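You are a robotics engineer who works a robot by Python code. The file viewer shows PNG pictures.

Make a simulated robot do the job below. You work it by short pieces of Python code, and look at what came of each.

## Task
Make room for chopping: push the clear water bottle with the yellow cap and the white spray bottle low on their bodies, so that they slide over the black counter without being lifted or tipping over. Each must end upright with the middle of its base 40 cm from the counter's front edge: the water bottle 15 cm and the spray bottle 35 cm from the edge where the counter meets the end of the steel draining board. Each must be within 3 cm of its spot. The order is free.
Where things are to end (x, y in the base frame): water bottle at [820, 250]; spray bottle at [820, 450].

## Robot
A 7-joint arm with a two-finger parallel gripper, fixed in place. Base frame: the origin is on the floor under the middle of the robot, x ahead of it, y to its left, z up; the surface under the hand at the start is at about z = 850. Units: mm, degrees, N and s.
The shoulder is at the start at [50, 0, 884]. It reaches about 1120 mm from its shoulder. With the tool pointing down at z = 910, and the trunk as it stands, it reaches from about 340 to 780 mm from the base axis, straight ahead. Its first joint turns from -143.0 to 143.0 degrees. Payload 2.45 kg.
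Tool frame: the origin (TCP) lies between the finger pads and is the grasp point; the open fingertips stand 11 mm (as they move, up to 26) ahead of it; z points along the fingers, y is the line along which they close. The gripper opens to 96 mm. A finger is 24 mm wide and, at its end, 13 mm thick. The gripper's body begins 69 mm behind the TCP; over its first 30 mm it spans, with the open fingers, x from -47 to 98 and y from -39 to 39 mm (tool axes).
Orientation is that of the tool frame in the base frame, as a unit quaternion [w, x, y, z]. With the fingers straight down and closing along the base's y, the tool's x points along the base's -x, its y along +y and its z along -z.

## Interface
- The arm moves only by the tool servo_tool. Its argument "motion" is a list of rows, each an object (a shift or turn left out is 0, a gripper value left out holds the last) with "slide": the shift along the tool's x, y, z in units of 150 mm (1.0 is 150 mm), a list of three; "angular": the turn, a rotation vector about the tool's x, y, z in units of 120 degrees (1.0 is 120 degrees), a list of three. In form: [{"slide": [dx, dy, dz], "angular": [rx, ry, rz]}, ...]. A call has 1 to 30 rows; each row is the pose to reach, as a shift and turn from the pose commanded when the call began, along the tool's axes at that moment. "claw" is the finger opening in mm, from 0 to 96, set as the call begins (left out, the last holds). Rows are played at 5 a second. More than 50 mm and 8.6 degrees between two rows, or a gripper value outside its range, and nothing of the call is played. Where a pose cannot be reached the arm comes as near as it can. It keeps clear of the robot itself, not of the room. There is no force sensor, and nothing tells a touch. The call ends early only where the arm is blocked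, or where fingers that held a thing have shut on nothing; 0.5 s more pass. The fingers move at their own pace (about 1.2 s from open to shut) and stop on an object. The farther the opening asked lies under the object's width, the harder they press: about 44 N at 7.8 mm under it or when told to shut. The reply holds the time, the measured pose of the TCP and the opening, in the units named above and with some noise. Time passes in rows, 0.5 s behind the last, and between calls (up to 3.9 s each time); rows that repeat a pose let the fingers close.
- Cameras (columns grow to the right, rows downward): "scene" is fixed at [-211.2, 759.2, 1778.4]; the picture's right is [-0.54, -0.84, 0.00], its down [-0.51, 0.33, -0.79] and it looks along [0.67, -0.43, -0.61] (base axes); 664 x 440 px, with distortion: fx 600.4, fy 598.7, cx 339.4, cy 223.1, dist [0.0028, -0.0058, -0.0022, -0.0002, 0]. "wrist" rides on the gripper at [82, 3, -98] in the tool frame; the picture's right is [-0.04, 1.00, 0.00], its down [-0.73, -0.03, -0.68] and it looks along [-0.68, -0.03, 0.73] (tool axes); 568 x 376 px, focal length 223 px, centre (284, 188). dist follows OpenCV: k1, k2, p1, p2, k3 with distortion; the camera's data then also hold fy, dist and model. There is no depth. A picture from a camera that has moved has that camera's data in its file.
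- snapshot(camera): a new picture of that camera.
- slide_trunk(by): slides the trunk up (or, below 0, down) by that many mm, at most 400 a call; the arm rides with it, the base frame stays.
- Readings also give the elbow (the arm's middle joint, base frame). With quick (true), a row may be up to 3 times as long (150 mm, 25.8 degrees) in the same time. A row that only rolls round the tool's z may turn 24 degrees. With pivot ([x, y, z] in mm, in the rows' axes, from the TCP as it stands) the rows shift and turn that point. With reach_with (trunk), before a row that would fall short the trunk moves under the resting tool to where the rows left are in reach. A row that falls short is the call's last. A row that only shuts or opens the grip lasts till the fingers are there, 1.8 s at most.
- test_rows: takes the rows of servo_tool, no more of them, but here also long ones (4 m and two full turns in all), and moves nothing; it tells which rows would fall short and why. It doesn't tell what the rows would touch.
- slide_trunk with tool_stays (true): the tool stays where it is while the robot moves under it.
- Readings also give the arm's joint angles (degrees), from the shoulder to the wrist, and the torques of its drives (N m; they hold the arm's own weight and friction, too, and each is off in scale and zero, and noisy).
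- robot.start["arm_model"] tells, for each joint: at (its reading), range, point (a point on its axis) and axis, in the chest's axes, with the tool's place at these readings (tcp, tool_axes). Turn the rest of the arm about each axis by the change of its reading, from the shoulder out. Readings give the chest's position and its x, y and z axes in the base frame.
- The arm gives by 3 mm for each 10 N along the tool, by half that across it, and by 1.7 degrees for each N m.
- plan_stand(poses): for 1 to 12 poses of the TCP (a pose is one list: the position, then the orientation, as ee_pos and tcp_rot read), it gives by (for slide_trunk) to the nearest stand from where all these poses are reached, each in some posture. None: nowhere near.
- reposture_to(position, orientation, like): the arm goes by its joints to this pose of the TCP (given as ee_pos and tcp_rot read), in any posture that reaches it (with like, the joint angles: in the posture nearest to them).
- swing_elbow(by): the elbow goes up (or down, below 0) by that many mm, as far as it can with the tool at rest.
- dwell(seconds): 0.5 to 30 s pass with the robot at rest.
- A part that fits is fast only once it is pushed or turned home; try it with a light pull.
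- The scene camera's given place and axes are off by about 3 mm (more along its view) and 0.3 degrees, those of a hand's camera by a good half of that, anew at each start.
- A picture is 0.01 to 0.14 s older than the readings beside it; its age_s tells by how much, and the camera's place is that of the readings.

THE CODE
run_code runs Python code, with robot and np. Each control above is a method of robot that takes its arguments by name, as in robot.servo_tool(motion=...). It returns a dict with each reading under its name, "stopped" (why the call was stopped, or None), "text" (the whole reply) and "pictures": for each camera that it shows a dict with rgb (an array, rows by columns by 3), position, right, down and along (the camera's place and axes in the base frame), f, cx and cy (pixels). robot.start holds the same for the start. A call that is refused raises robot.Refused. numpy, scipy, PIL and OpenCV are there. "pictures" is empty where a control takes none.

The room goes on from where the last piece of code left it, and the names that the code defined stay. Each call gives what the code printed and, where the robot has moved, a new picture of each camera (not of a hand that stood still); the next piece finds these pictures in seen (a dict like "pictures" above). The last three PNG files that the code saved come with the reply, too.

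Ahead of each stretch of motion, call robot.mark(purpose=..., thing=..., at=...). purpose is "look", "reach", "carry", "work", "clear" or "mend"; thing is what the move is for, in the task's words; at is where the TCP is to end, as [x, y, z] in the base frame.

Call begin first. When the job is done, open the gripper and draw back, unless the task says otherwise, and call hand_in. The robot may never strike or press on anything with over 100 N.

Request:
begin()

```text
The code runs in /workdir/runs/start0.
time_s: 0.0
ee_pos: [491.3, -50.0, 1155.4]
tcp_rot: [-0.001, 0.0, 1.0, 0.001]
grip_width: 95.9
joint angles: [1.3, 4.3, 3.3, 17.9, -6.5, 31.8, -3.5]
joint torques: [0.15, -12.4, -2.04, -3.88, 0.14, -0.23, 0.11]
elbow: [261.5, -37.6, 1445.1]
trunk travel left (down, up): [-544.0, 96.0]
chest position: [0.2, -0.2, 968.5]
chest axes: [[1.0, -0.0002, 0.0], [0.0002, 1.0, -0.0001], [0.0, 0.0001, 1.0]]
at 0 s; pictures: scene, wrist
```

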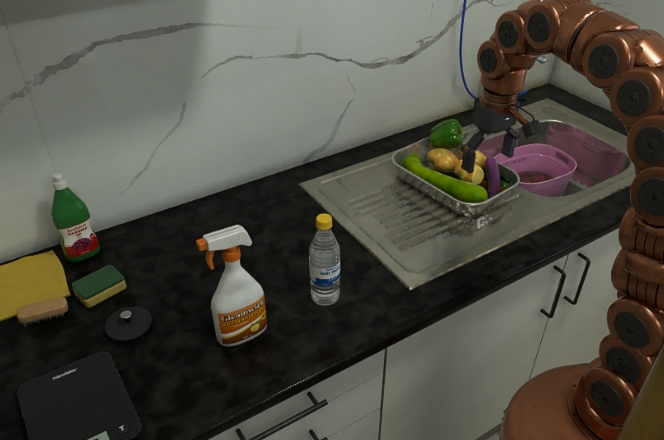

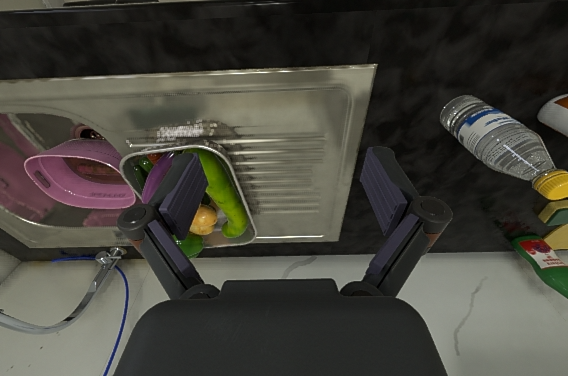

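```python
import numpy as np, cv2, json
from PIL import Image
st=robot.start
for k,v in st.items():
    if k!='pictures': print(k,':',v)
for c,p in st['pictures'].items():
    print(c,{k:v for k,v in p.items() if k!='rgb'})
def save(im,name,box=None,s=1):
    I=Image.fromarray(np.asarray(im).astype(np.uint8))
    if box: I=I.crop(box)
    I=I.resize((int(I.width*s),int(I.height*s)),Image.BICUBIC)
    I.save(name)
save(st['pictures']['scene']['rgb'],'a.png',None,2)
save(st['pictures']['scene']['rgb'],'b.png',(180,200,380,360),6)
save(st['pictures']['wrist']['rgb'],'c.png',None,2)
```

```text
stopped : None
text : time_s: 0.0
ee_pos: [491.3, -50.0, 1155.4]
tcp_rot: [-0.001, 0.0, 1.0, 0.001]
grip_width: 95.9
joint angles: [1.3, 4.3, 3.3, 17.9, -6.5, 31.8, -3.5]
joint torques: [0.15, -12.4, -2.04, -3.88, 0.14, -0.23, 0.11]
elbow: [261.5, -37.6, 1445.1]
trunk travel left (down, up): [-544.0, 96.0]
chest position: [0.2, -0.2, 968.5]
chest axes: [[1.0, -0.0002, 0.0], [0.0002, 1.0, -0.0001], [0.0, 0.0001, 1.0]]
time_s : 0.0
ee_pos : [491.3, -50.0, 1155.4]
tcp_rot : [-0.001, 0.0, 1.0, 0.001]
grip_width : 95.9
joint angles : [1.3, 4.3, 3.3, 17.9, -6.5, 31.8, -3.5]
joint torques : [0.15, -12.4, -2.04, -3.88, 0.14, -0.23, 0.11]
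elbow : [261.5, -37.6, 1445.1]
trunk travel left (down, up) : [-544.0, 96.0]
chest position : [0.2, -0.2, 968.5]
chest axes : [[1.0, -0.0002, 0.0], [0.0002, 1.0, -0.0001], [0.0, 0.0001, 1.0]]
arm_model : {'at': [1.34, 4.28, 3.34, 17.87, -6.53, 31.85, -3.45], 'range': [[-141.0, 141.0], [-24.0, 37.0], [-36.0, 36.0], [-17.0, 37.0], [-164.0, 164.0], [-39.0, 39.0], [-172.0, 172.0]], 'point': [[50.0, -0.1, -84.9], [65.6, -0.4, 138.5], [96.4, -5.2, 274.3], [262.6, -36.3, 474.6], [331.8, -40.5, 481.4], [492.4, -50.2, 397.3], [492.4, -50.2, 337.3]], 'axis': [[0.0, 0.0001, -1.0], [0.0699, 2.9992, 0.0002], [1.9495, -0.0454, -0.4442], [0.1958, 3.9694, 0.4536], [0.9935, -0.0601, 0.0969], [0.181, 2.9945, 0.0007], [0.0003, 0.0002, -1.0]], 'slides': [False, False, False, False, False, False, False], 'tcp': [492.4, -50.2, 185.7], 'tool_axes': [[-1.0, 0.0001, -0.0003], [0.0001, 1.0, 0.0002], [0.0003, 0.0002, -1.0]]}
scene {'position': array([-211.2,  759.2, 1778.4]), 'right': array([-0.5397, -0.8418,  0.    ]), 'down': array([-0.5123,  0.3285, -0.7935]), 'along': array([ 0.668 , -0.4283, -0.6085]), 'f': 600.4, 'cx': 339.4, 'cy': 223.1, 'fy': 598.7, 'dist': array([ 0.0028, -0.0058, -0.0022, -0.0002,  0.    ]), 'model': 'radial', 'age_s': 0.026}
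wrist {'position': array([ 410.8,  -47.3, 1253.1]), 'right': array([4.070e-02, 9.992e-01, 4.000e-04]), 'down': array([ 0.7336, -0.0301,  0.6789]), 'along': array([ 0.6783, -0.0273, -0.7343]), 'f': 223.0, 'cx': 284.0, 'cy': 188.0, 'age_s': 0.039}
at 0 s; pictures: a.png, b.png, c.png
```

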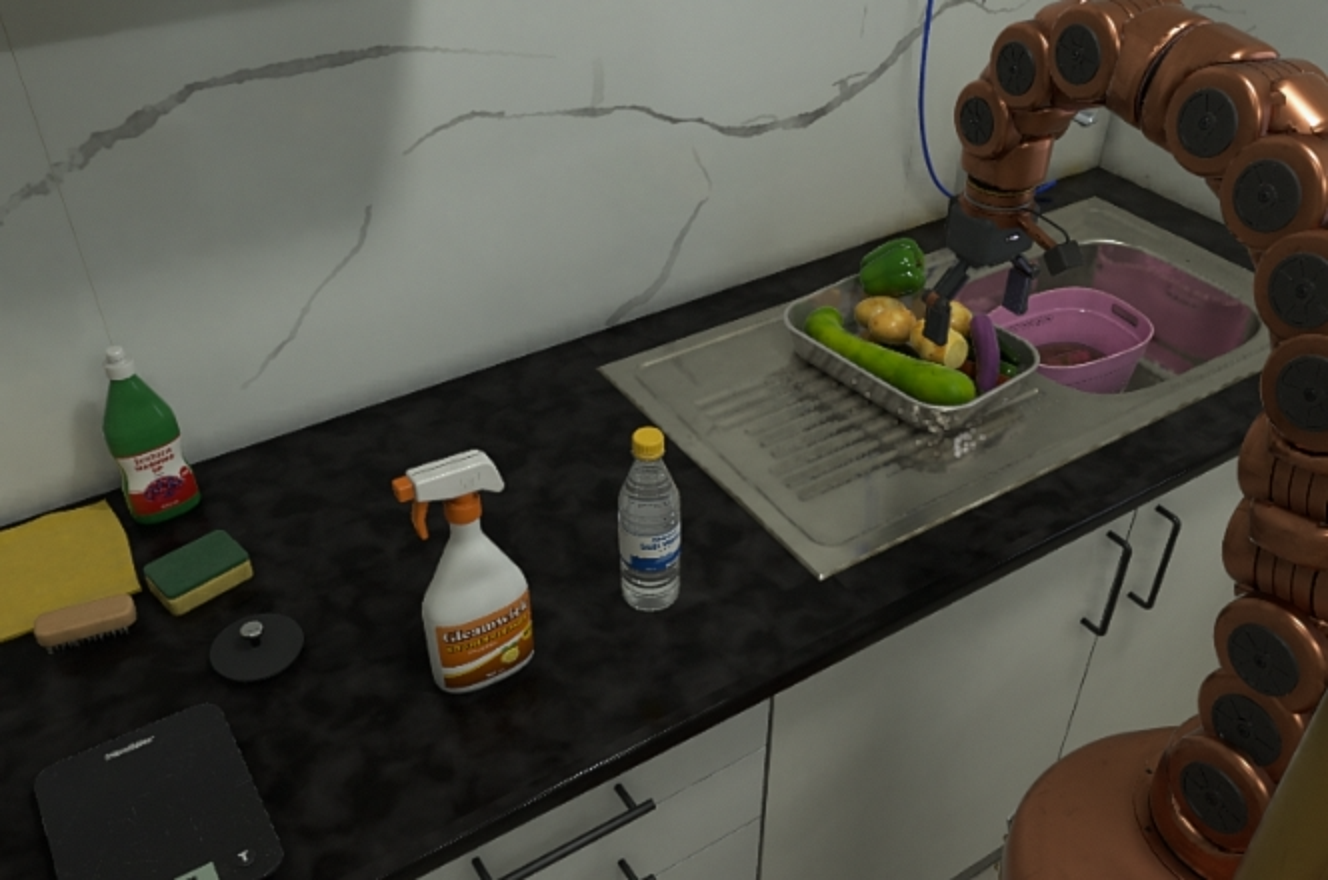

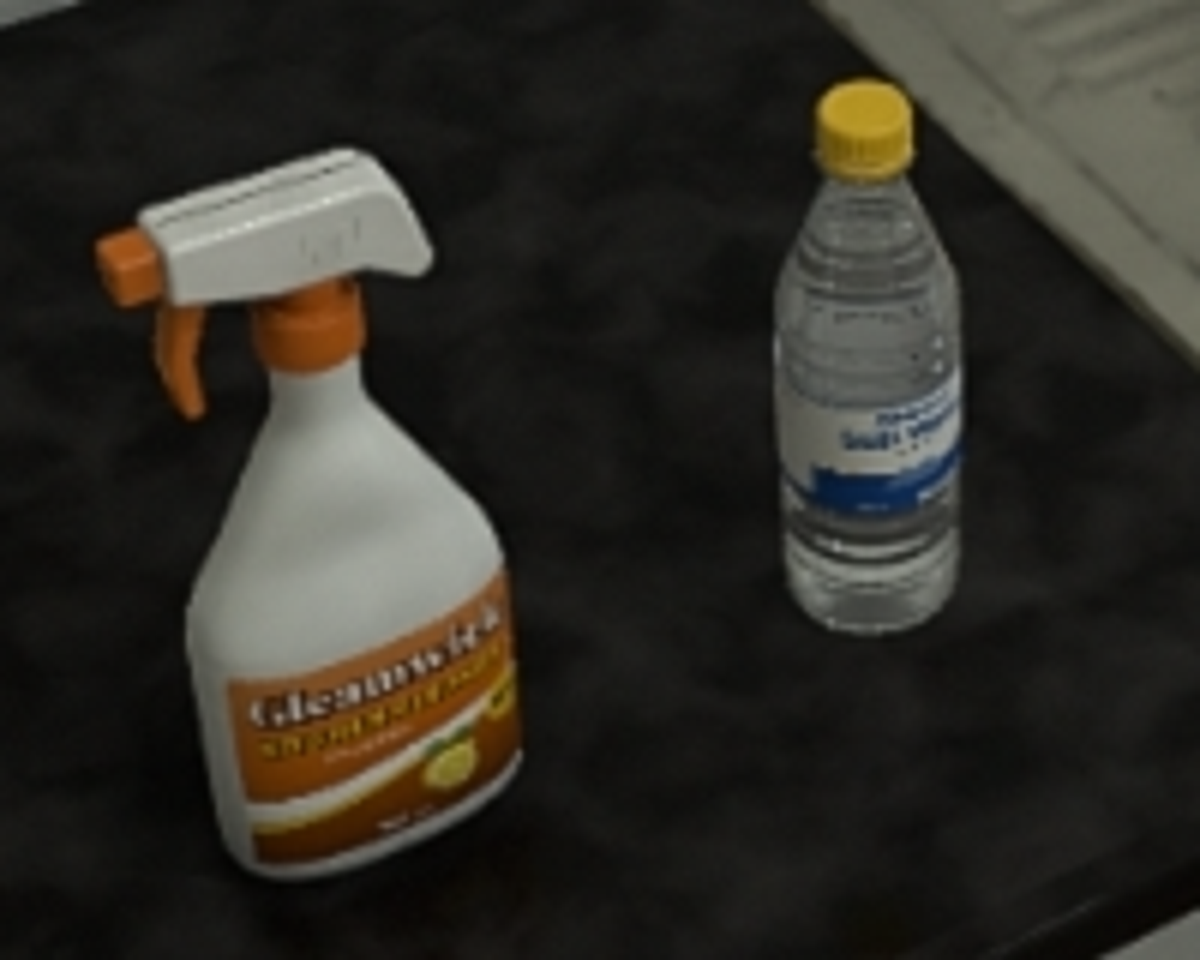

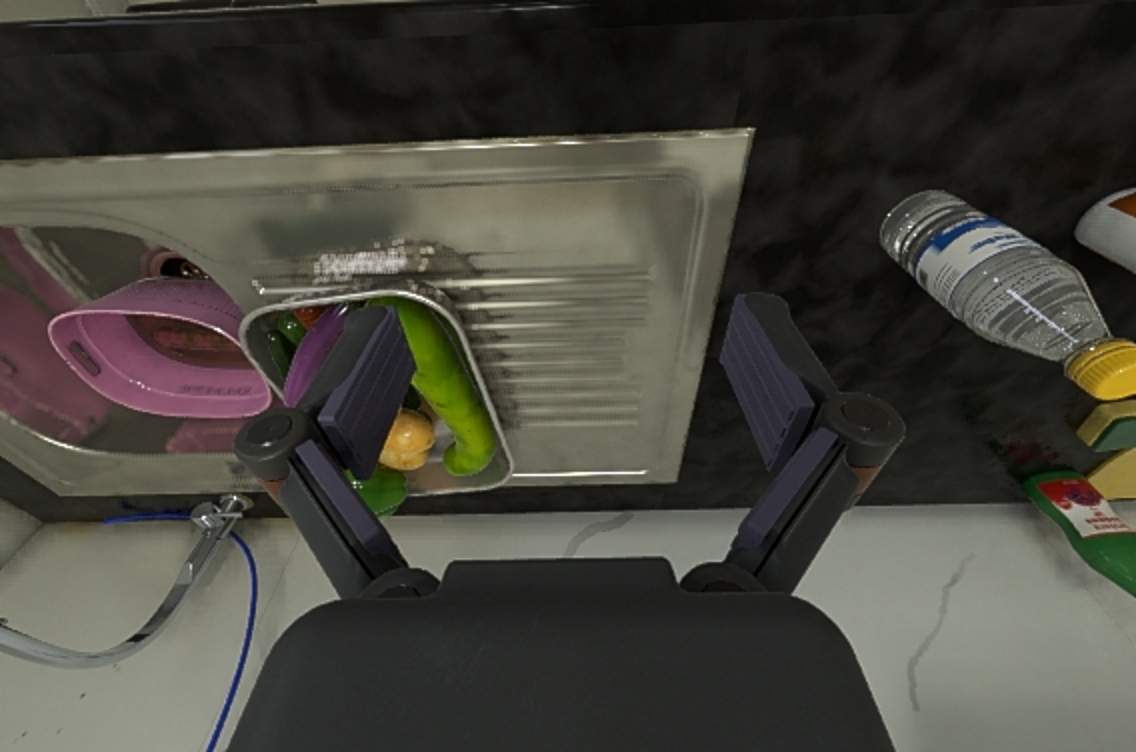

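```python
from scipy.spatial.transform import Rotation as Rot
from scipy.optimize import least_squares
def ray(p,u,v):
    fy=p.get('fy',p['f'])
    if 'dist' in p and p['dist'] is not None:
        K=np.array([[p['f'],0,p['cx']],[0,fy,p['cy']],[0,0,1.]])
        x,y=cv2.undistortPoints(np.array([[[u,v]]],float),K,np.array(p['dist'],float))[0,0]
    else:
        x,y=(u-p['cx'])/p['f'],(v-p['cy'])/fy
    d=x*np.array(p['right'])+y*np.array(p['down'])+np.array(p['along'])
    return np.array(p['position'],float),d/np.linalg.norm(d)
def onz(p,u,v,z=850):
    o,d=ray(p,u,v); return o+d*(z-o[2])/d[2]
def proj(p,P):
    P=np.atleast_2d(np.array(P,float))-np.array(p['position'])
    M=np.array([p['right'],p['down'],p['along']]).T
    c=np.linalg.solve(M,P.T).T
    fy=p.get('fy',p['f'])
    K=np.array([[p['f'],0,p['cx']],[0,fy,p['cy']],[0,0,1.]])
    uv,_=cv2.projectPoints(c,np.zeros(3),np.zeros(3),K,np.array(p.get('dist',np.zeros(5)),float))
    return uv[:,0]
def tri(*obs):
    A=np.zeros((3,3));b=np.zeros(3);R=[]
    for p,u,v in obs:
        o,d=ray(p,u,v);M=np.eye(3)-np.outer(d,d);A+=M;b+=M@o;R.append((o,M))
    X=np.linalg.solve(A,b);return X,[round(float(np.linalg.norm(M@(X-o))),1) for o,M in R]
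np.set_printoptions(precision=1,suppress=True)
S0=st['pictures']['scene'];W0=st['pictures']['wrist']
print('board front corner',tri((S0,410.5,289.5),(W0,377,64)))
print('board back corner',tri((S0,298.5,184),(W0,338.5,241)))
print('cap top',tri((S0,180+865/6-.5,200+112/6-.5),(W0,556,186)))
for n,uv in dict(bf=(410.5,289.5),bb=(298.5,184),wbase_front=(325,305.5),sp_bl=(222,345.5),sp_br=(266.5,329),edge1=(260,405),edge2=(450,305),wall1=(200,198),wall2=(100,231),lid=(128,324),sponge=(126,287),soap=(82,258),scale=(105,352),scale2=(142,432)).items():
    print(n,onz(S0,*uv))
print(proj(S0,[[820,250,850],[820,450,850],[420,250,850],[420,500,850]]))
im=cv2.resize(S0['rgb'],None,fx=2,fy=2,interpolation=cv2.INTER_CUBIC)
im=(255*(im/255.)**0.6).astype(np.uint8)
for x in range(420,1021,100):
    uv=proj(S0,[[x,y,850] for y in range(-100,801,50)])*2+.5
    cv2.polylines(im,[uv.astype(np.int32)],False,(0,255,255),1)
for y in range(-50,801,100):
    uv=proj(S0,[[x,y,850] for x in range(420,1021,50)])*2+.5
    cv2.polylines(im,[uv.astype(np.int32)],False,(255,255,0),1)
for u in proj(S0,[[820,250,850],[820,450,850]])*2: cv2.circle(im,tuple(u.astype(int)),6,(255,0,0),2)
save(im,'a.png')
save((255*(W0['rgb']/255.)**0.7),'b.png',(420,70,568,220),7)
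```

```text
board front corner (array([517.6, 102. , 847.6]), [2.1, 2.1])
board back corner (array([1025. ,  102. ,  845.6]), [0.4, 0.4])
cap top (array([ 605.6,  271.1, 1057.8]), [3.2, 3.2])
bf [518.1 104.  850. ]
bb [1019.8  104.8  850. ]
wbase_front [578.3 289.9 850. ]
sp_bl [594.  522.8 850. ]
sp_br [585.6 427.2 850. ]
edge1 [426.1 522.3 850. ]
edge2 [433.9  62.2 850. ]
wall1 [1103.4  361.2  850. ]
wall2 [1102.4  626.7  850. ]
lid [753.5 663.7 850. ]
sponge [866.5 633.4 850. ]
soap [1020.7  690.8  850. ]
scale [703.4 725.1 850. ]
scale2 [487.  721.1 850. ]
[[287.2 239.9]
 [211.1 269.2]
 [383.2 345.3]
 [272.5 401.8]]
at 0 s; pictures: a.png, b.png
```

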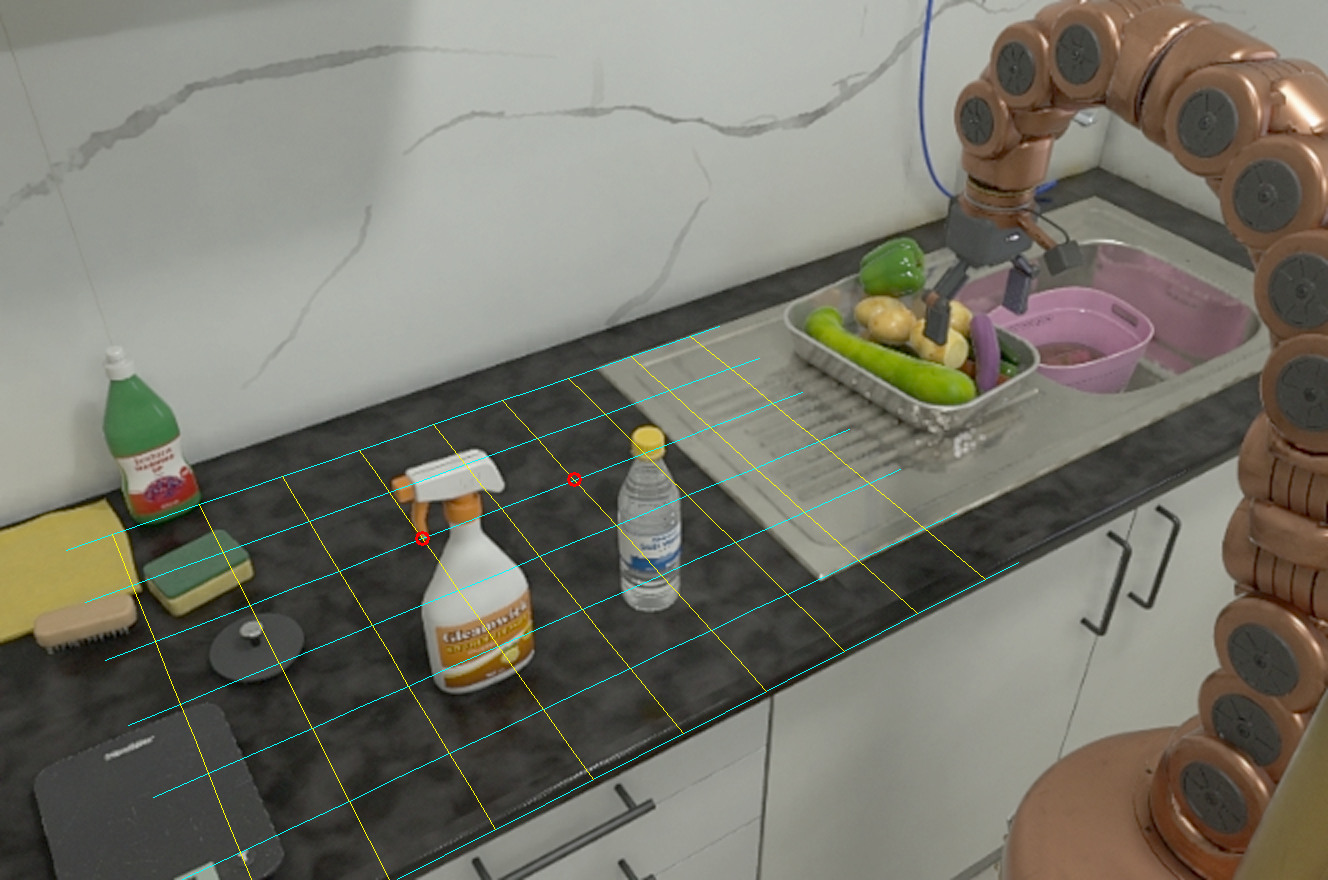

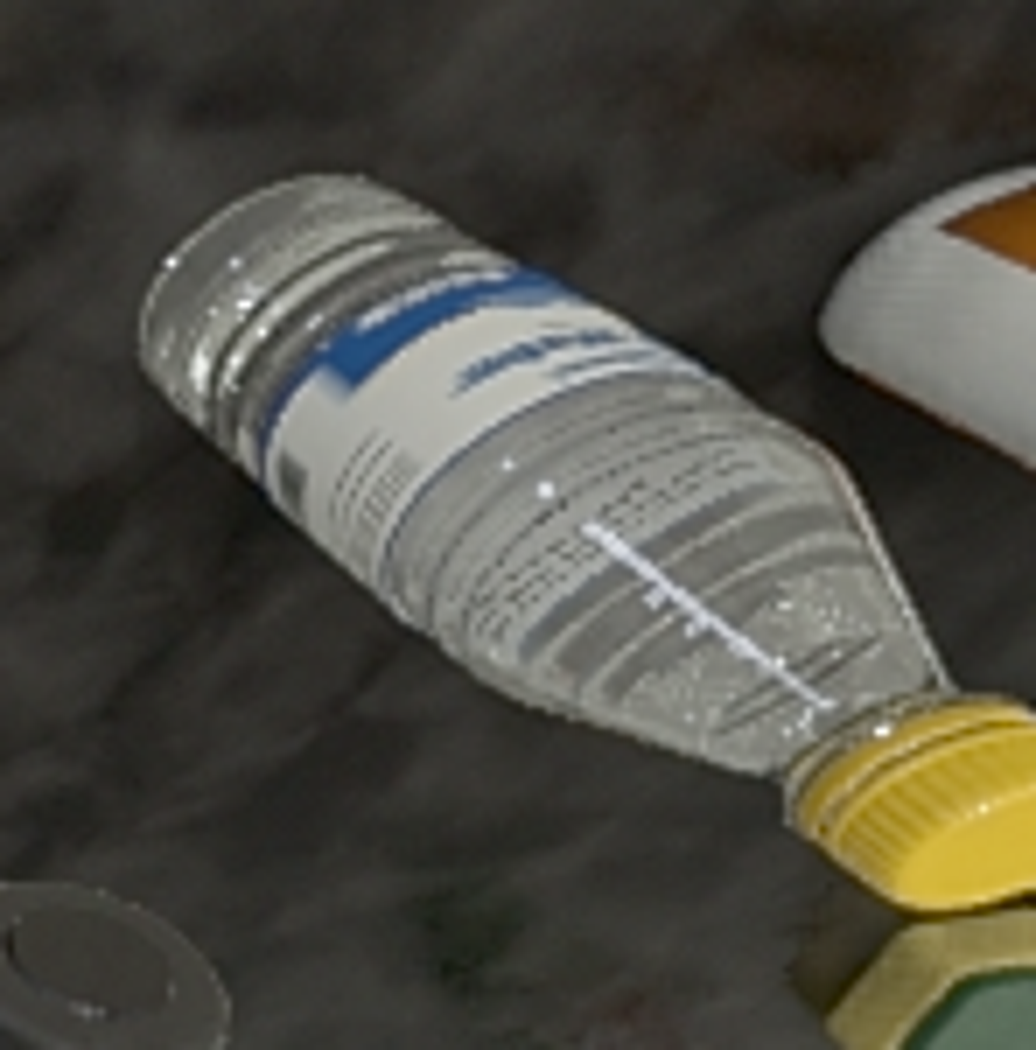

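```python
def ring(c,z,a,b=None,yaw=0,n=2.0):
    b=a if b is None else b
    t=np.linspace(0,2*np.pi,73)
    x=a*np.sign(np.cos(t))*np.abs(np.cos(t))**(2/n);y=b*np.sign(np.sin(t))*np.abs(np.sin(t))**(2/n)
    cy,sy=np.cos(np.radians(yaw)),np.sin(np.radians(yaw))
    return np.c_[c[0]+cy*x-sy*y,c[1]+sy*x+cy*y,np.full_like(t,z)]
def overlay(p,curves,name,box,s,g=0.7):
    im=Image.fromarray((255*(p['rgb']/255.)**g).astype(np.uint8)).crop(box)
    im=np.array(im.resize((im.width*s,im.height*s),Image.BICUBIC))
    for C in curves:
        uv=(proj(p,C)-np.array(box[:2])+.5)*s-.5
        cv2.polylines(im,[np.round(uv).astype(np.int32)],False,(255,0,0),1,cv2.LINE_AA)
    save(im,name)
def water(c): return [ring(c,850,28),ring(c,860,32),ring(c,990,32),ring(c,1058,15.5)]
def spray(c,yaw): return [ring(c,853,27,52,yaw,2.6),ring(c,960,28,54,yaw,2.6),ring(c,1040,16)]
overlay(S0,water((605,272))+spray((610,473),-5),'a.png',(180,200,380,360),6)
overlay(W0,water((605,272))+spray((610,473),-5),'b.png',(420,70,568,220),7)
# spray head direction
for z in (1090,1100,1110):
    a=onz(S0,180+150/6-.5,200+222/6-.5,z);b=onz(S0,180+355/6-.5,200+162/6-.5,z);print(z,a,b,np.degrees(np.arctan2(*(a-b)[[1,0]]))-90)
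def Rtool(yaw,th):
    return Rot.from_euler('z',yaw,degrees=True)*Rot.from_euler('y',180-th,degrees=True)
def q_of(R): x,y,z,w=R.as_quat();return [w,x,y,z]
def R_of(q): return Rot.from_quat([q[1],q[2],q[3],q[0]])
def rows_of(poses,p0,R0):
    return [dict(slide=(R0.inv().apply(np.array(p,float)-p0)/150).tolist(),angular=((R0.inv()*R).as_rotvec(degrees=True)/120).tolist()) for p,R in poses]
P0=np.array(st['ee_pos']);R0=R_of(st['tcp_rot'])
for th in (35,40,45):
    R=Rtool(-6,th)
    poses=[([520,281,930],R),([540,279,885],R),([770,255,885],R),([520,281,900],R),([520,484,900],R),([540,482,885],R),([772,455,885],R)]
    print(th,R.as_matrix().round(2).tolist())
    print(robot.test_rows(motion=rows_of(poses,P0,R0))['text'])
    print(robot.plan_stand(poses=[list(p)+q_of(R) for p,R in poses])['text'])
```

```text
1090 [ 643.6  504.4 1090. ] [ 637.3  438.9 1090. ] -5.504992471128986
1100 [ 631.2  508.1 1100. ] [ 624.9  443.6 1100. ] -5.504992471129341
1110 [ 618.7  511.8 1110. ] [ 612.6  448.3 1110. ] -5.504992471129086
35 [[-0.81, 0.1, 0.57], [0.09, 0.99, -0.06], [-0.57, 0.0, -0.82]]
would fall short: row 7 (row 7: the arm can't take that pose from this posture; short by 4.0 mm and 0.0 degrees; another posture of the arm reaches the last pose; with reach_with the robot looks for a place from which the rows are in reach)
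by: 0.0
40 [[-0.76, 0.1, 0.64], [0.08, 0.99, -0.07], [-0.64, 0.0, -0.77]]
every row is in reach
by: 0.0
45 [[-0.7, 0.1, 0.7], [0.07, 0.99, -0.07], [-0.71, 0.0, -0.71]]
every row is in reach
by: 0.0
at 0 s; pictures: scene, wrist, a.png, b.png
```

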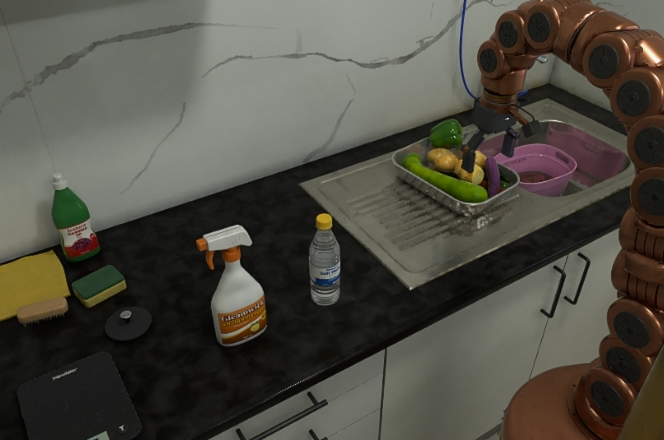

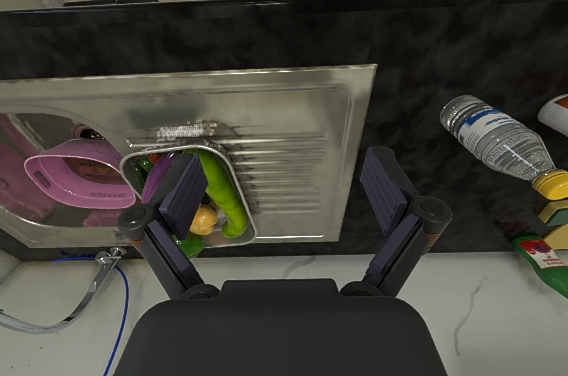

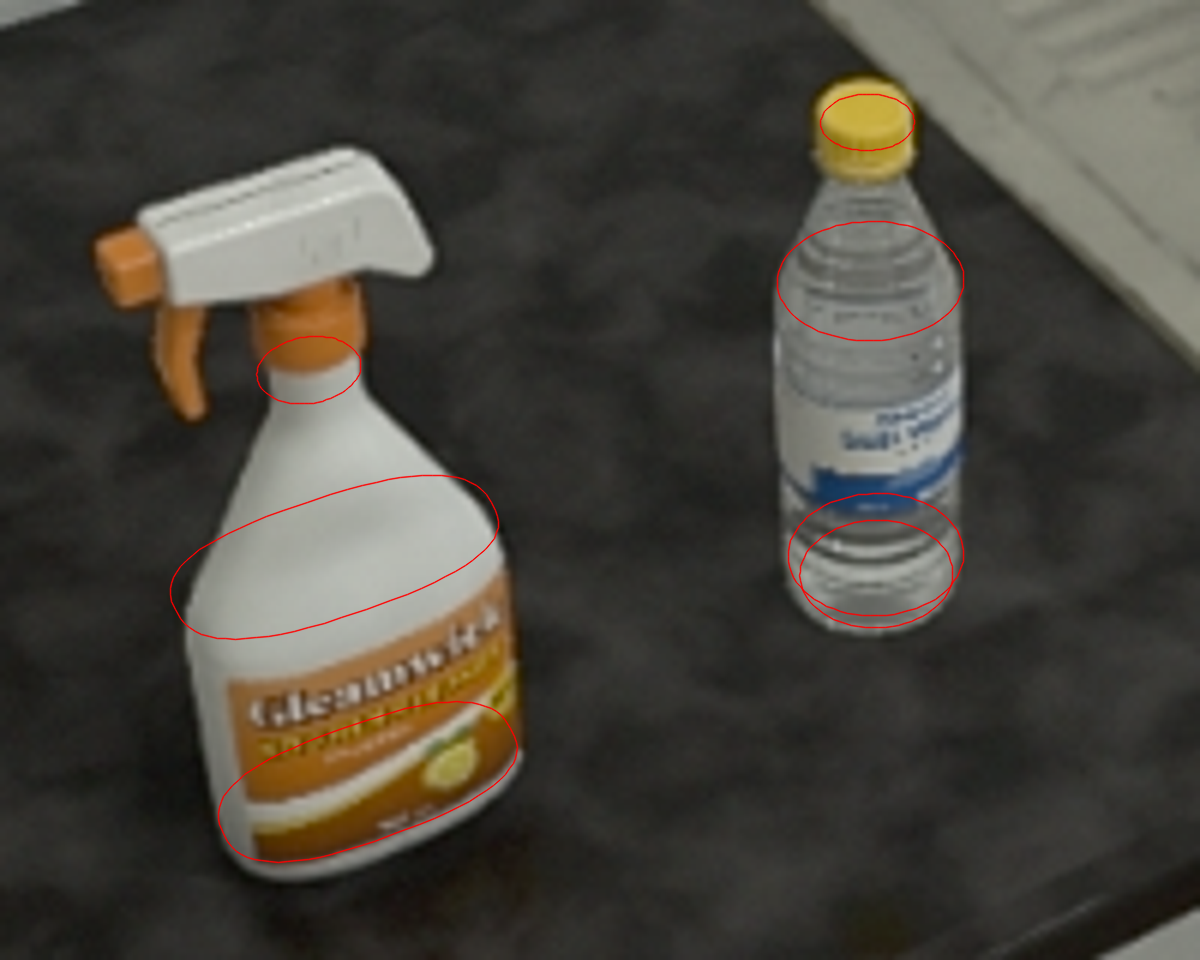

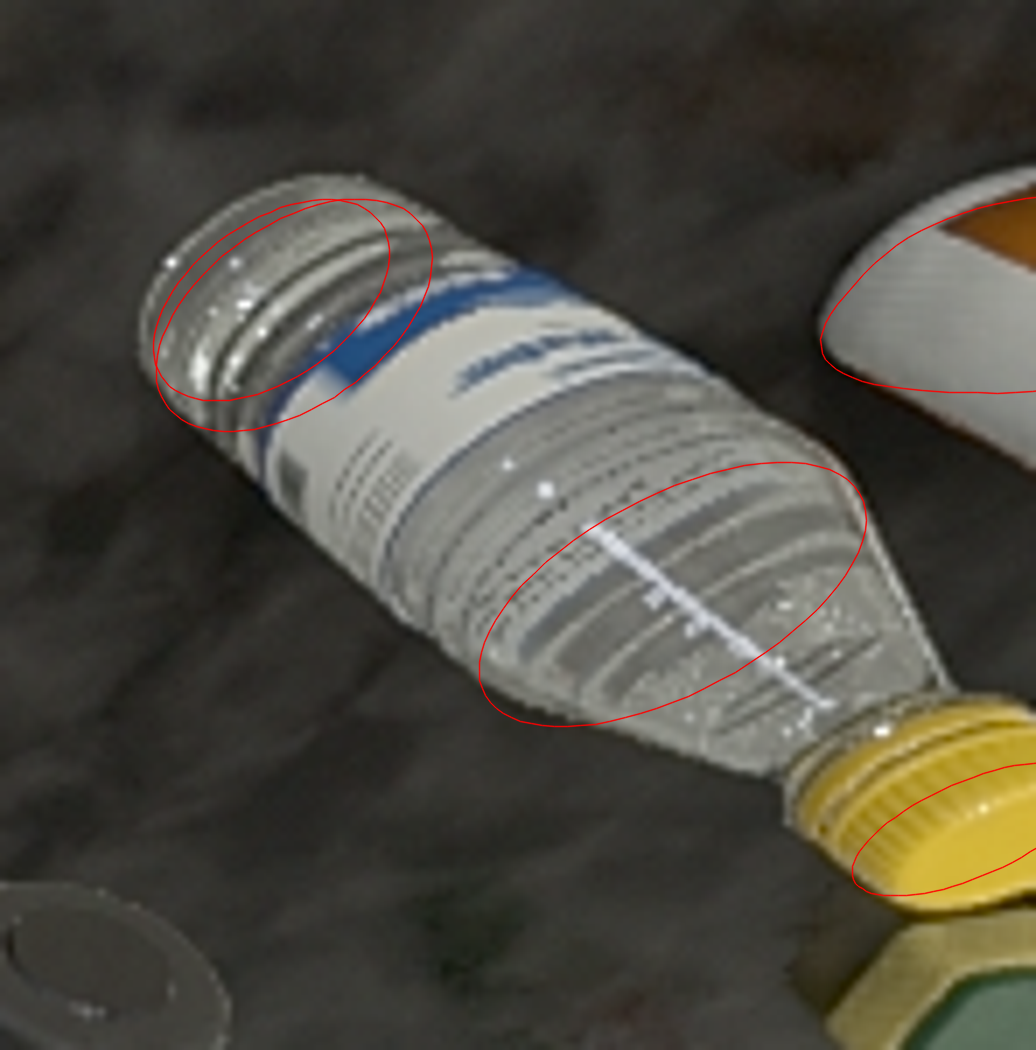

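```python
from scipy.spatial.transform import Slerp
from math import comb
cmd={'p':np.array([491.8,-50.1,1155.0]),'R':Rtool(0,0)}
def bez(ctrl,t):
    c=np.array(ctrl,float);n=len(c)-1
    return sum(comb(n,i)*((1-t)**(n-i)*t**i)[:,None]*c[i] for i in range(n+1))
def ease(n,a=0.3,b=0.3):
    t=np.linspace(0,1,2001);v=np.minimum(1,np.minimum(t/a,(1-t)/b));v=np.sin(v*np.pi/2)
    s=np.cumsum(v);s/=s[-1];return np.interp(np.arange(1,n+1)/n,t,s)
def path(ctrl,R1,n,a=.3,b=.3):
    C=bez([cmd['p']]+list(ctrl),np.linspace(0,1,400));L=np.r_[0,np.cumsum(np.linalg.norm(np.diff(C,axis=0),axis=1))]
    s=ease(n,a,b);P=np.c_[[np.interp(s*L[-1],L,C[:,k]) for k in range(3)]].T
    sl=Slerp([0,1],Rot.concatenate([cmd['R'],R1]))
    return [(P[i],sl(min(1,s[i]))) for i in range(n)]
def go(poses,claw=None):
    kw={} if claw is None else dict(claw=claw)
    r=robot.servo_tool(motion=rows_of(poses,cmd['p'],cmd['R']),**kw)
    cmd['p'],cmd['R']=np.array(poses[-1][0],float),poses[-1][1]
    print(r['text']);print('stopped',r['stopped'],'err',np.array(r['ee_pos'])-cmd['p'],(cmd['R'].inv()*R_of(r['tcp_rot'])).as_rotvec(degrees=True))
    return r
Wc=np.array([602,271.]);Wt=np.array([820,250.]);dW=(Wt-Wc)/np.linalg.norm(Wt-Wc);yW=np.degrees(np.arctan2(dW[1],dW[0]))
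TH=42
pre=np.r_[Wc-88*dW,897]
poses=path([[485,130,1090],[480,280,960],pre],Rtool(yW,TH),15)
print(yW,pre,np.linalg.norm(np.diff([cmd['p']]+[p for p,_ in poses],axis=0),axis=1))
t=robot.test_rows(motion=rows_of(poses,cmd['p'],cmd['R']))['text'];print(t)
if 'every row is in reach' in t:
    robot.mark(purpose='reach',thing='water bottle',at=pre.tolist())
    r1=go(poses,claw=34)
```

```text
-5.502340426182497 [514.4 279.4 897. ] [ 6.5 18.5 28.3 34.7 37.  37.1 37.1 37.1 37.1 37.1 37.  34.7 28.2 18.4
  6.4]
every row is in reach
time_s: 3.4
ee_pos: [513.2, 278.9, 895.5]
tcp_rot: [0.358, 0.045, 0.933, -0.019]
grip_width: 33.3
joint angles: [-37.9, 8.5, -25.4, 31.0, 31.1, 2.5, 45.8]
joint torques: [-0.01, -14.12, 1.5, -1.04, -0.06, -0.49, 0.05]
elbow: [180.8, 292.5, 1242.7]
joints allow a turn about the tool's z of: [160.0, -310.0]
trunk travel left (down, up): [-544.0, 96.0]
chest position: [0.2, -0.1, 968.5]
chest axes: [[1.0, 0.0, 0.0], [0.0, 1.0, -0.0003], [0.0, 0.0003, 1.0]]
stopped None err [-1.2 -0.5 -1.5] [ 0.2  0.  -0.1]
at 3 s; pictures: scene, wrist
```

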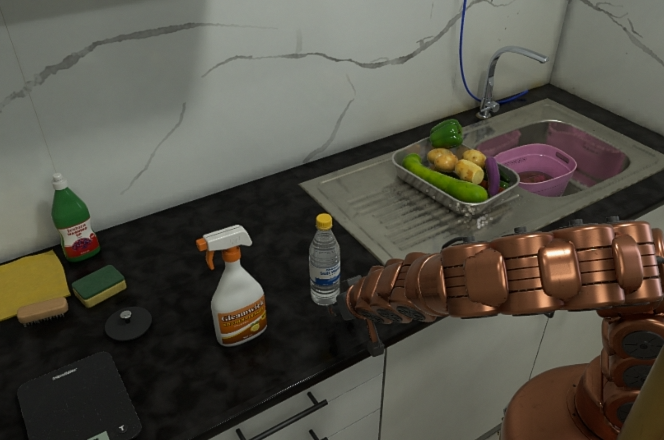

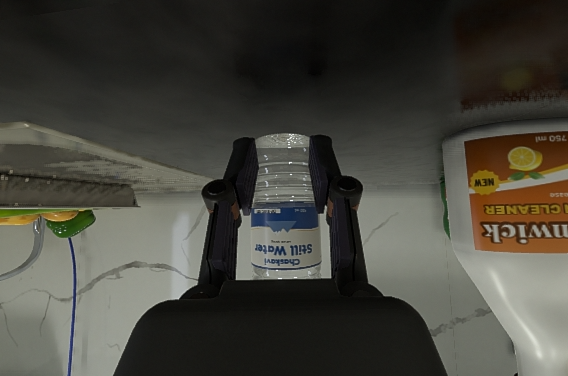

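```python
S1,W1=seen['scene'],seen['wrist']
print({k:v for k,v in W1.items() if k!='rgb'})
def tips(p,R,w,t=23):
    return [np.array(p)+R.apply([[x,s*y,t] for x,y in [(-12,w/2),(12,w/2),(12,w/2+13),(-12,w/2+13),(-12,w/2)]]) for s in (-1,1)]
overlay(W1,water((602,271))+tips(r1['ee_pos'],R_of(r1['tcp_rot']),33.3),'a.png',(190,110,380,300),6)
overlay(W1,spray((605,472),-5.5)+[np.array([[518,y,851] for y in (-100,100)]+[[1022,100,851]])],'b.png',(0,0,568,376),2)
overlay(S1,water((602,271))+tips(r1['ee_pos'],R_of(r1['tcp_rot']),33.3),'c.png',(280,200,460,380),6)
print(tri((W0,377,64),(W1,26,121.5)),tri((W0,377,64),(W1,26,121.5),(S0,410.5,289.5)))
```

```text
{'position': array([388.9, 293.9, 913.9]), 'right': array([0.1, 1. , 0. ]), 'down': array([ 0.1, -0. ,  1. ]), 'along': array([ 1. , -0.1, -0.1]), 'f': 223.0, 'cx': 284.0, 'cy': 188.0, 'age_s': 0.023}
(array([514.8, 100. , 849.6]), [0.3, 0.3]) (array([516. , 101.5, 849.3]), [1.4, 2.1, 3.3])
at 3 s; pictures: a.png, b.png, c.png
```

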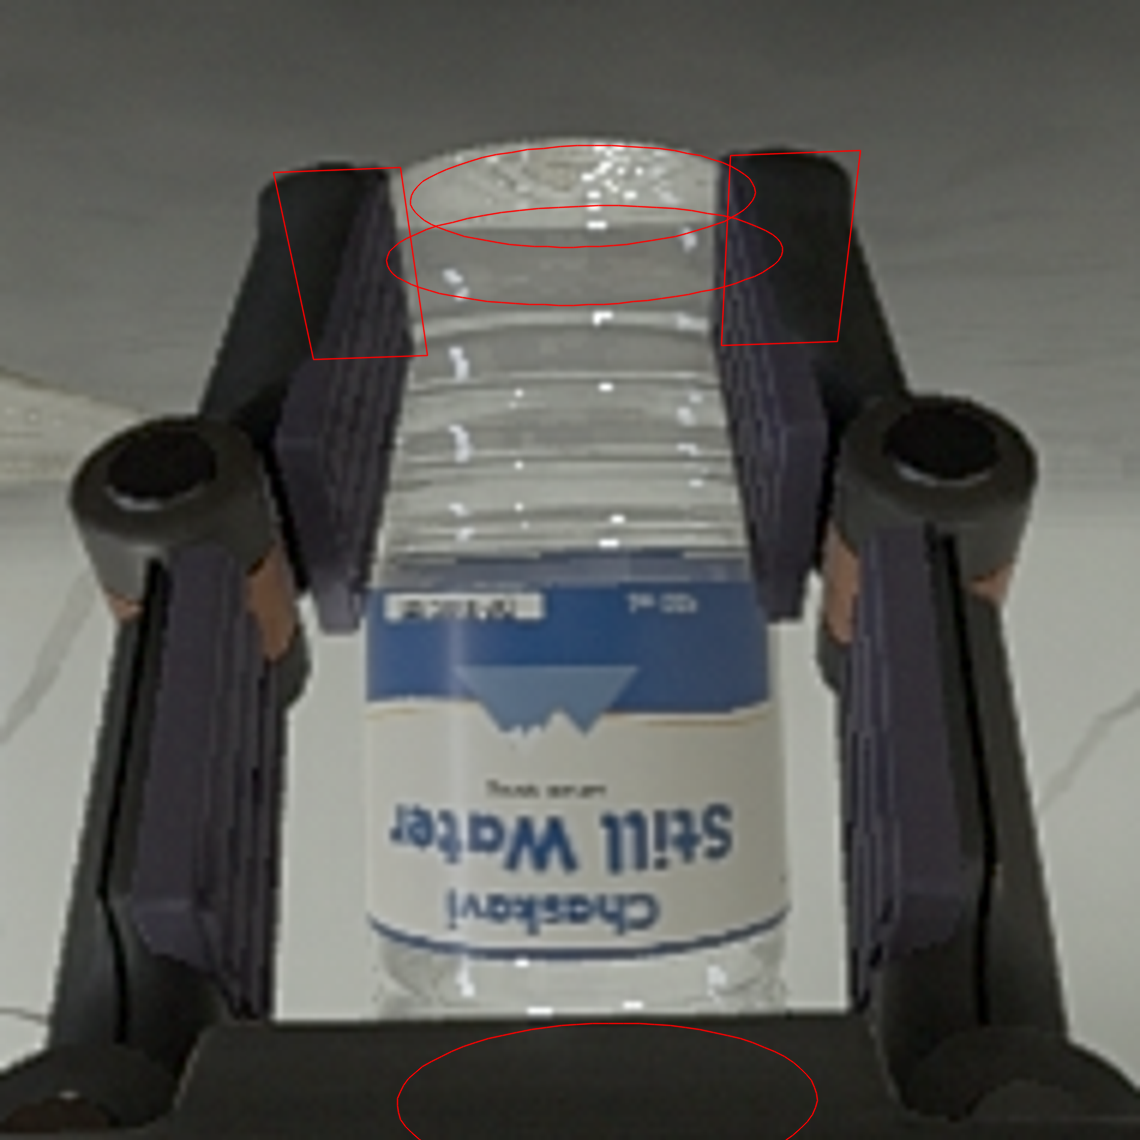

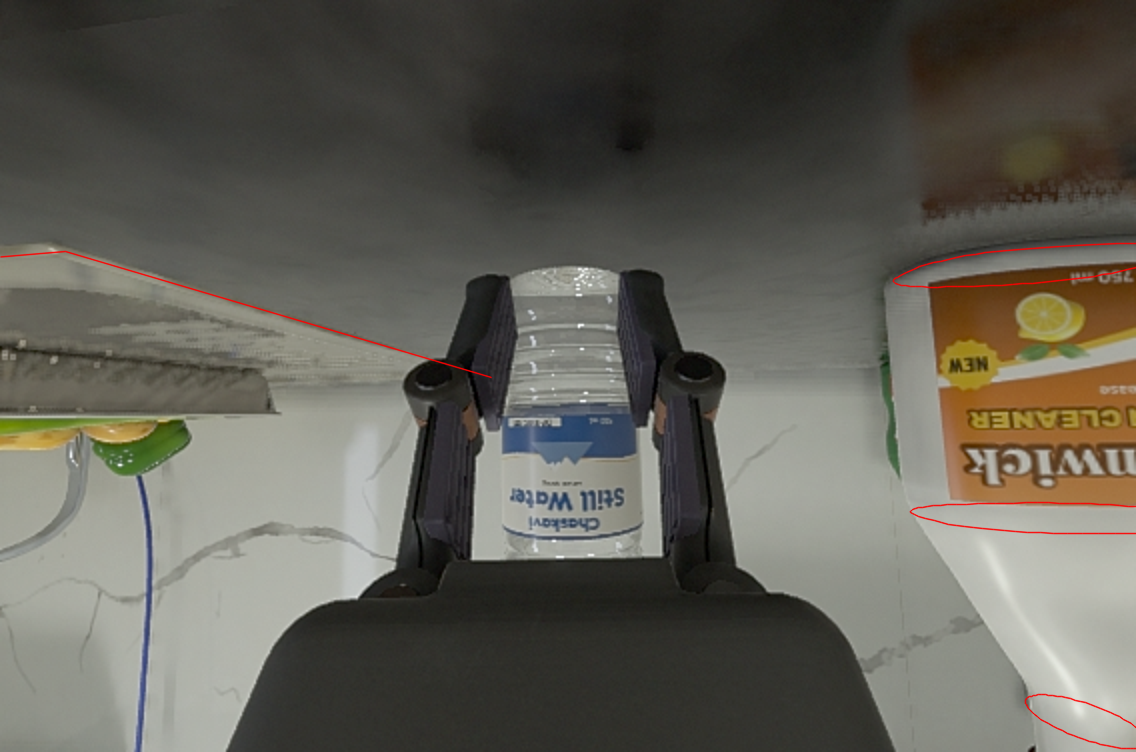

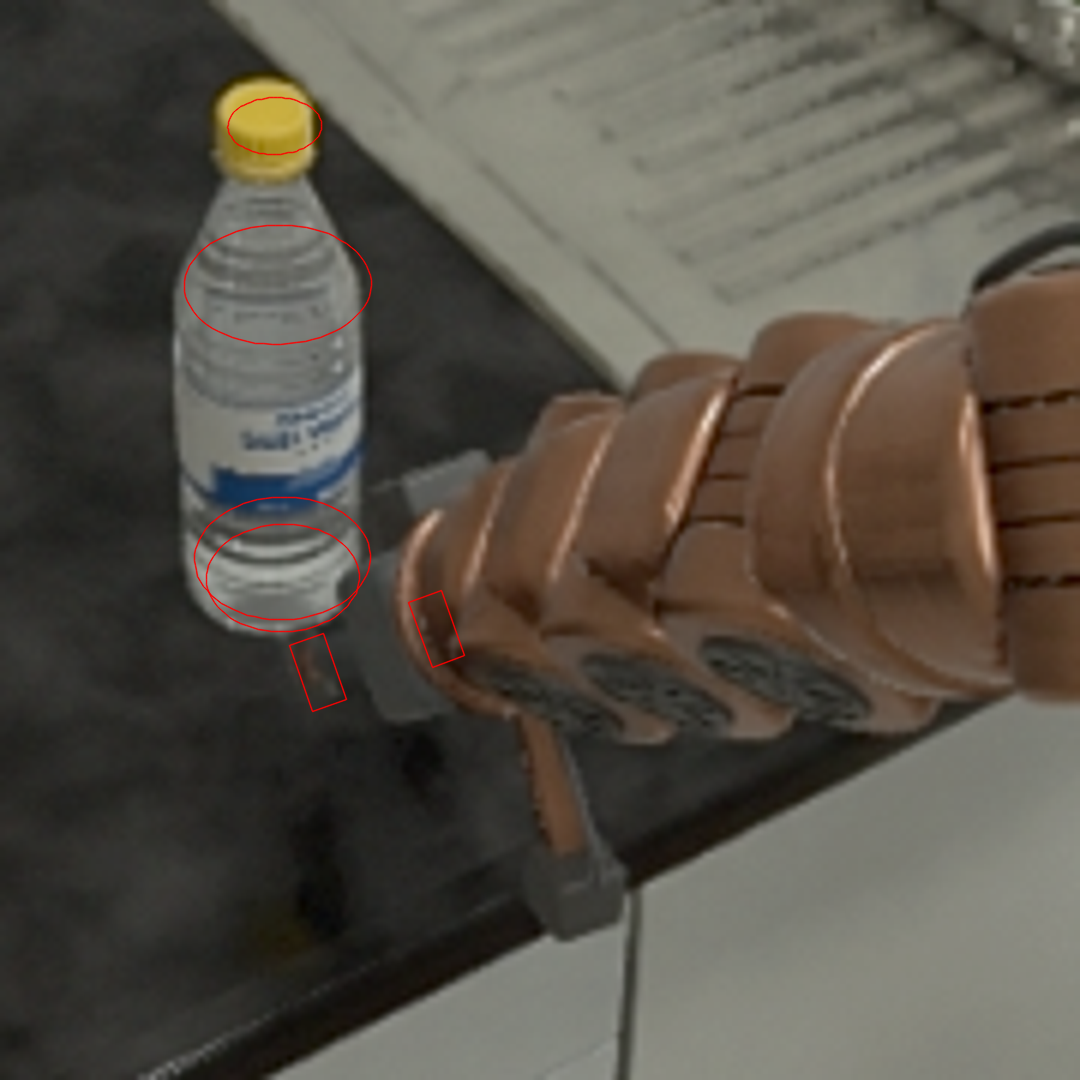

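```python
ZP=885.5
endW=np.r_[Wt-51*dW,ZP]
mid=np.r_[Wc+(-51+80)*dW,ZP]
def push_path(p1,n,R1=None,drop=30,a=.3,b=.2):
    p0=cmd['p'];R1=cmd['R'] if R1 is None else R1;s=ease(n,a,b);L=np.linalg.norm((p1-p0)[:2]);out=[]
    sl=Slerp([0,1],Rot.concatenate([cmd['R'],R1]))
    for k in s:
        p=p0+(p1-p0)*k;u=min(1,k*L/drop);p[2]=p0[2]+(p1[2]-p0[2])*np.sin(u*np.pi/2);out.append((p,sl(min(1,k))))
    return out
poses=push_path(mid,15)
print(np.array([p for p,_ in poses]))
robot.mark(purpose='work',thing='water bottle',at=endW.tolist())
r2=go(poses)
S2,W2=r2['pictures']['scene'],r2['pictures']['wrist']
c=np.array(r2['ee_pos'][:2])+51*dW;print(c)
overlay(W2,water(c)+tips(r2['ee_pos'],R_of(r2['tcp_rot']),33.3),'a.png',(190,100,380,290),5)
overlay(S2,water(c),'b.png',(240,170,420,350),5)
```

```text
[[516.1 279.3 896. ]
 [520.8 278.8 893.2]
 [528.  278.1 889.4]
 [536.9 277.3 886.4]
 [546.4 276.4 885.5]
 [555.9 275.4 885.5]
 [565.3 274.5 885.5]
 [574.8 273.6 885.5]
 [584.3 272.7 885.5]
 [593.8 271.8 885.5]
 [603.3 270.9 885.5]
 [612.8 270.  885.5]
 [621.8 269.1 885.5]
 [628.5 268.5 885.5]
 [630.9 268.2 885.5]]
time_s: 6.7
ee_pos: [630.9, 268.1, 884.3]
tcp_rot: [0.358, 0.045, 0.933, -0.019]
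grip_width: 33.3
joint angles: [-14.7, 11.2, -28.8, 24.5, 26.7, 4.5, 43.7]
joint torques: [0.22, -14.05, 4.35, -1.58, -0.14, -1.12, 0.08]
elbow: [283.7, 269.4, 1218.0]
joints allow a turn about the tool's z of: [140.0, -290.0]
trunk travel left (down, up): [-544.0, 96.0]
chest position: [0.1, -0.1, 968.6]
chest axes: [[1.0, 0.0001, 0.0001], [-0.0001, 1.0, -0.0002], [-0.0001, 0.0002, 1.0]]
stopped None err [ 0.  -0.1 -1.2] [ 0.2  0.  -0.1]
Traceback (most recent call last):
  File "code6", line 15, in <module>
    S2,W2=r2['pictures']['scene'],r2['pictures']['wrist']
          ~~~~~~~~~~~~~~^^^^^^^^^
KeyError: 'scene'
at 7 s; pictures: scene, wrist
```

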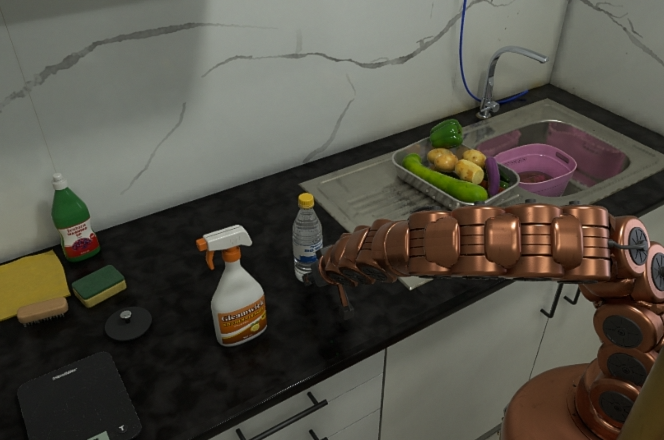

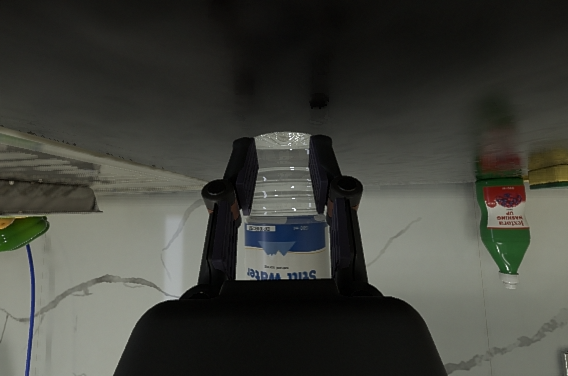

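```python
S2,W2=seen['scene'],seen['wrist']
def water(c): return [ring(c,850,28),ring(c,860,32),ring(c,935,32.5),ring(c,990,32),ring(c,1062,15.5)]
c=np.array(r2['ee_pos'][:2])+51*dW;print(c)
overlay(W2,water(c)+tips(r2['ee_pos'],R_of(r2['tcp_rot']),33.3),'a.png',(190,100,380,290),5)
overlay(S2,water(c),'b.png',(240,170,420,350),5)
def cap(S,box):
    h=cv2.cvtColor(S['rgb'],cv2.COLOR_RGB2HSV);m=(h[...,0]>18)&(h[...,0]<32)&(h[...,1]>150)&(h[...,2]>70)
    M=np.zeros_like(m);M[box[1]:box[3],box[0]:box[2]]=1;v,u=np.nonzero(m&M);return u.mean(),v.mean(),len(u)
for S in (S0,S2):
    u,v,n=cap(S,(260,140,350,240));print(u,v,n,onz(S,u,v,1055))
```

```text
[681.7 263.2]
323.40625 221.11607142857142 224 [ 605.6  273.3 1055. ]
305.4840425531915 199.8244680851064 188 [ 688.4  266.4 1055. ]
at 7 s; pictures: a.png, b.png
```

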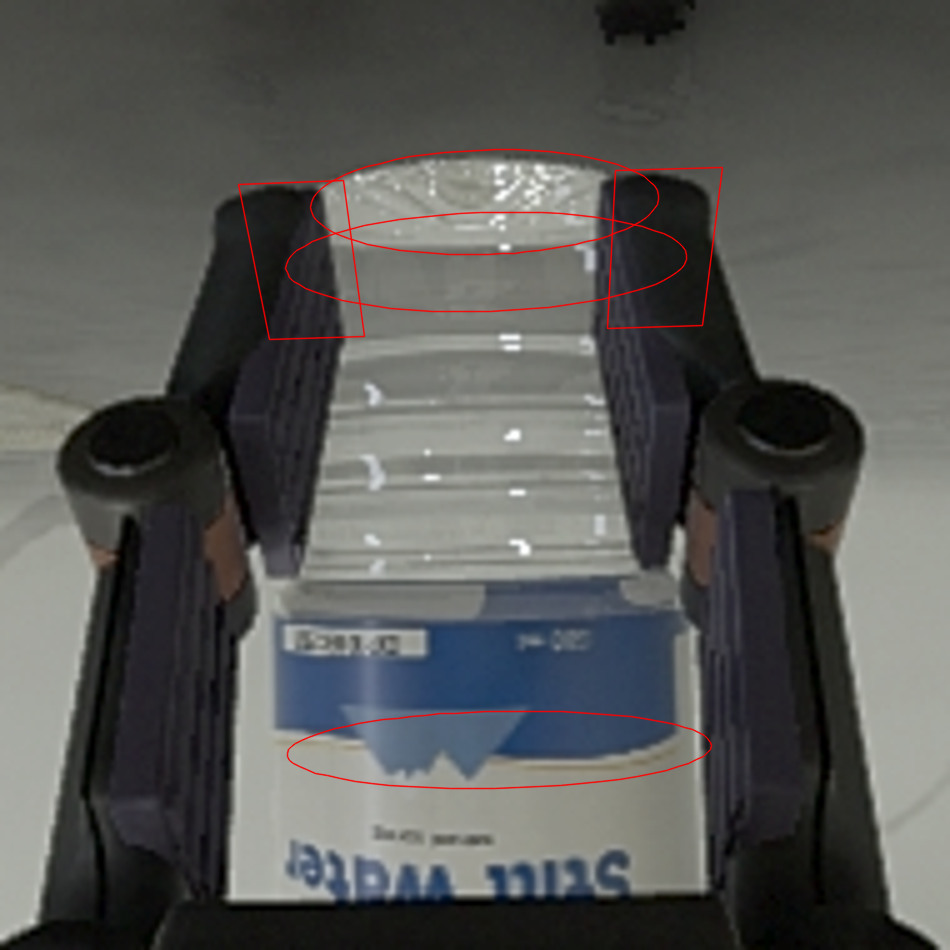

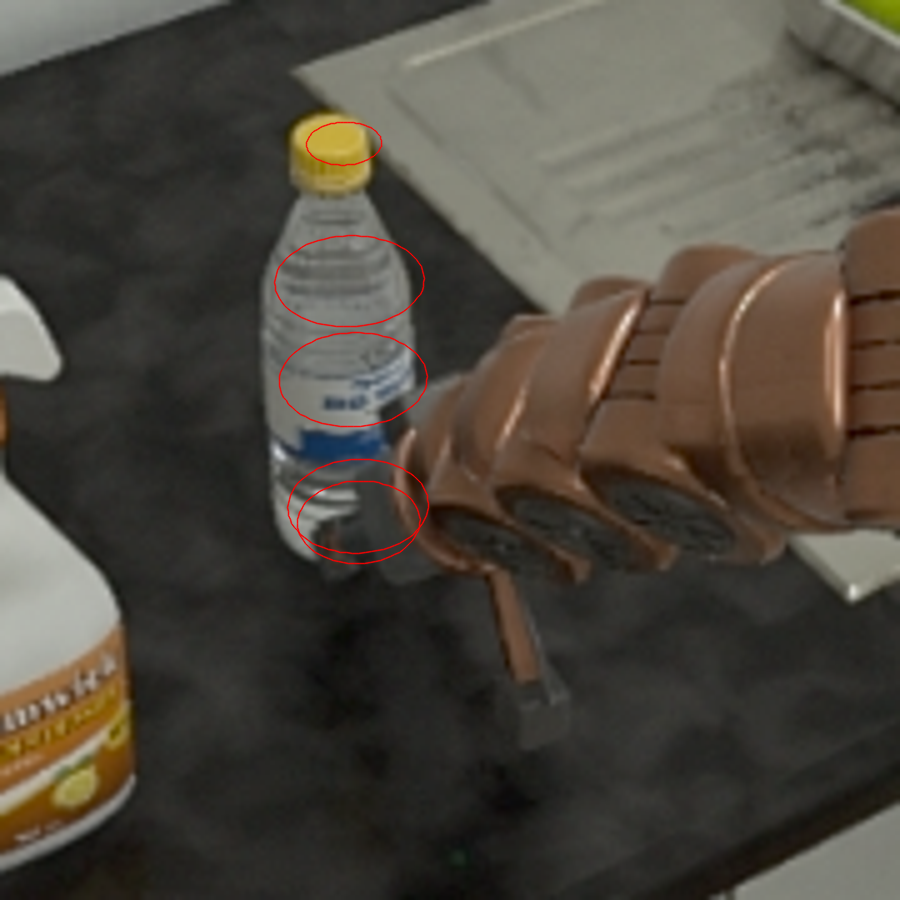

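```python
endW=np.r_[Wt-54*dW,ZP]
poses=push_path(endW,14,a=.2,b=.3)
robot.mark(purpose='work',thing='water bottle',at=endW.tolist())
r3=go(poses)
```

```text
time_s: 9.9
ee_pos: [766.4, 254.9, 885.3]
tcp_rot: [0.358, 0.043, 0.933, -0.017]
grip_width: 33.3
joint angles: [9.2, 17.3, -29.1, 13.2, -3.6, 11.0, 58.2]
joint torques: [0.41, -18.29, 7.31, -4.58, -0.73, -1.18, 0.08]
elbow: [409.8, 193.5, 1185.6]
joints allow a turn about the tool's z of: [110.0, -250.0]
trunk travel left (down, up): [-544.0, 96.0]
chest position: [0.2, -0.1, 968.9]
chest axes: [[1.0, 0.0, 0.0], [0.0, 1.0, -0.0002], [0.0, 0.0002, 1.0]]
stopped None err [ 0.2 -0.3 -0.2] [-0.1  0.  -0.2]
at 10 s; pictures: scene, wrist
```

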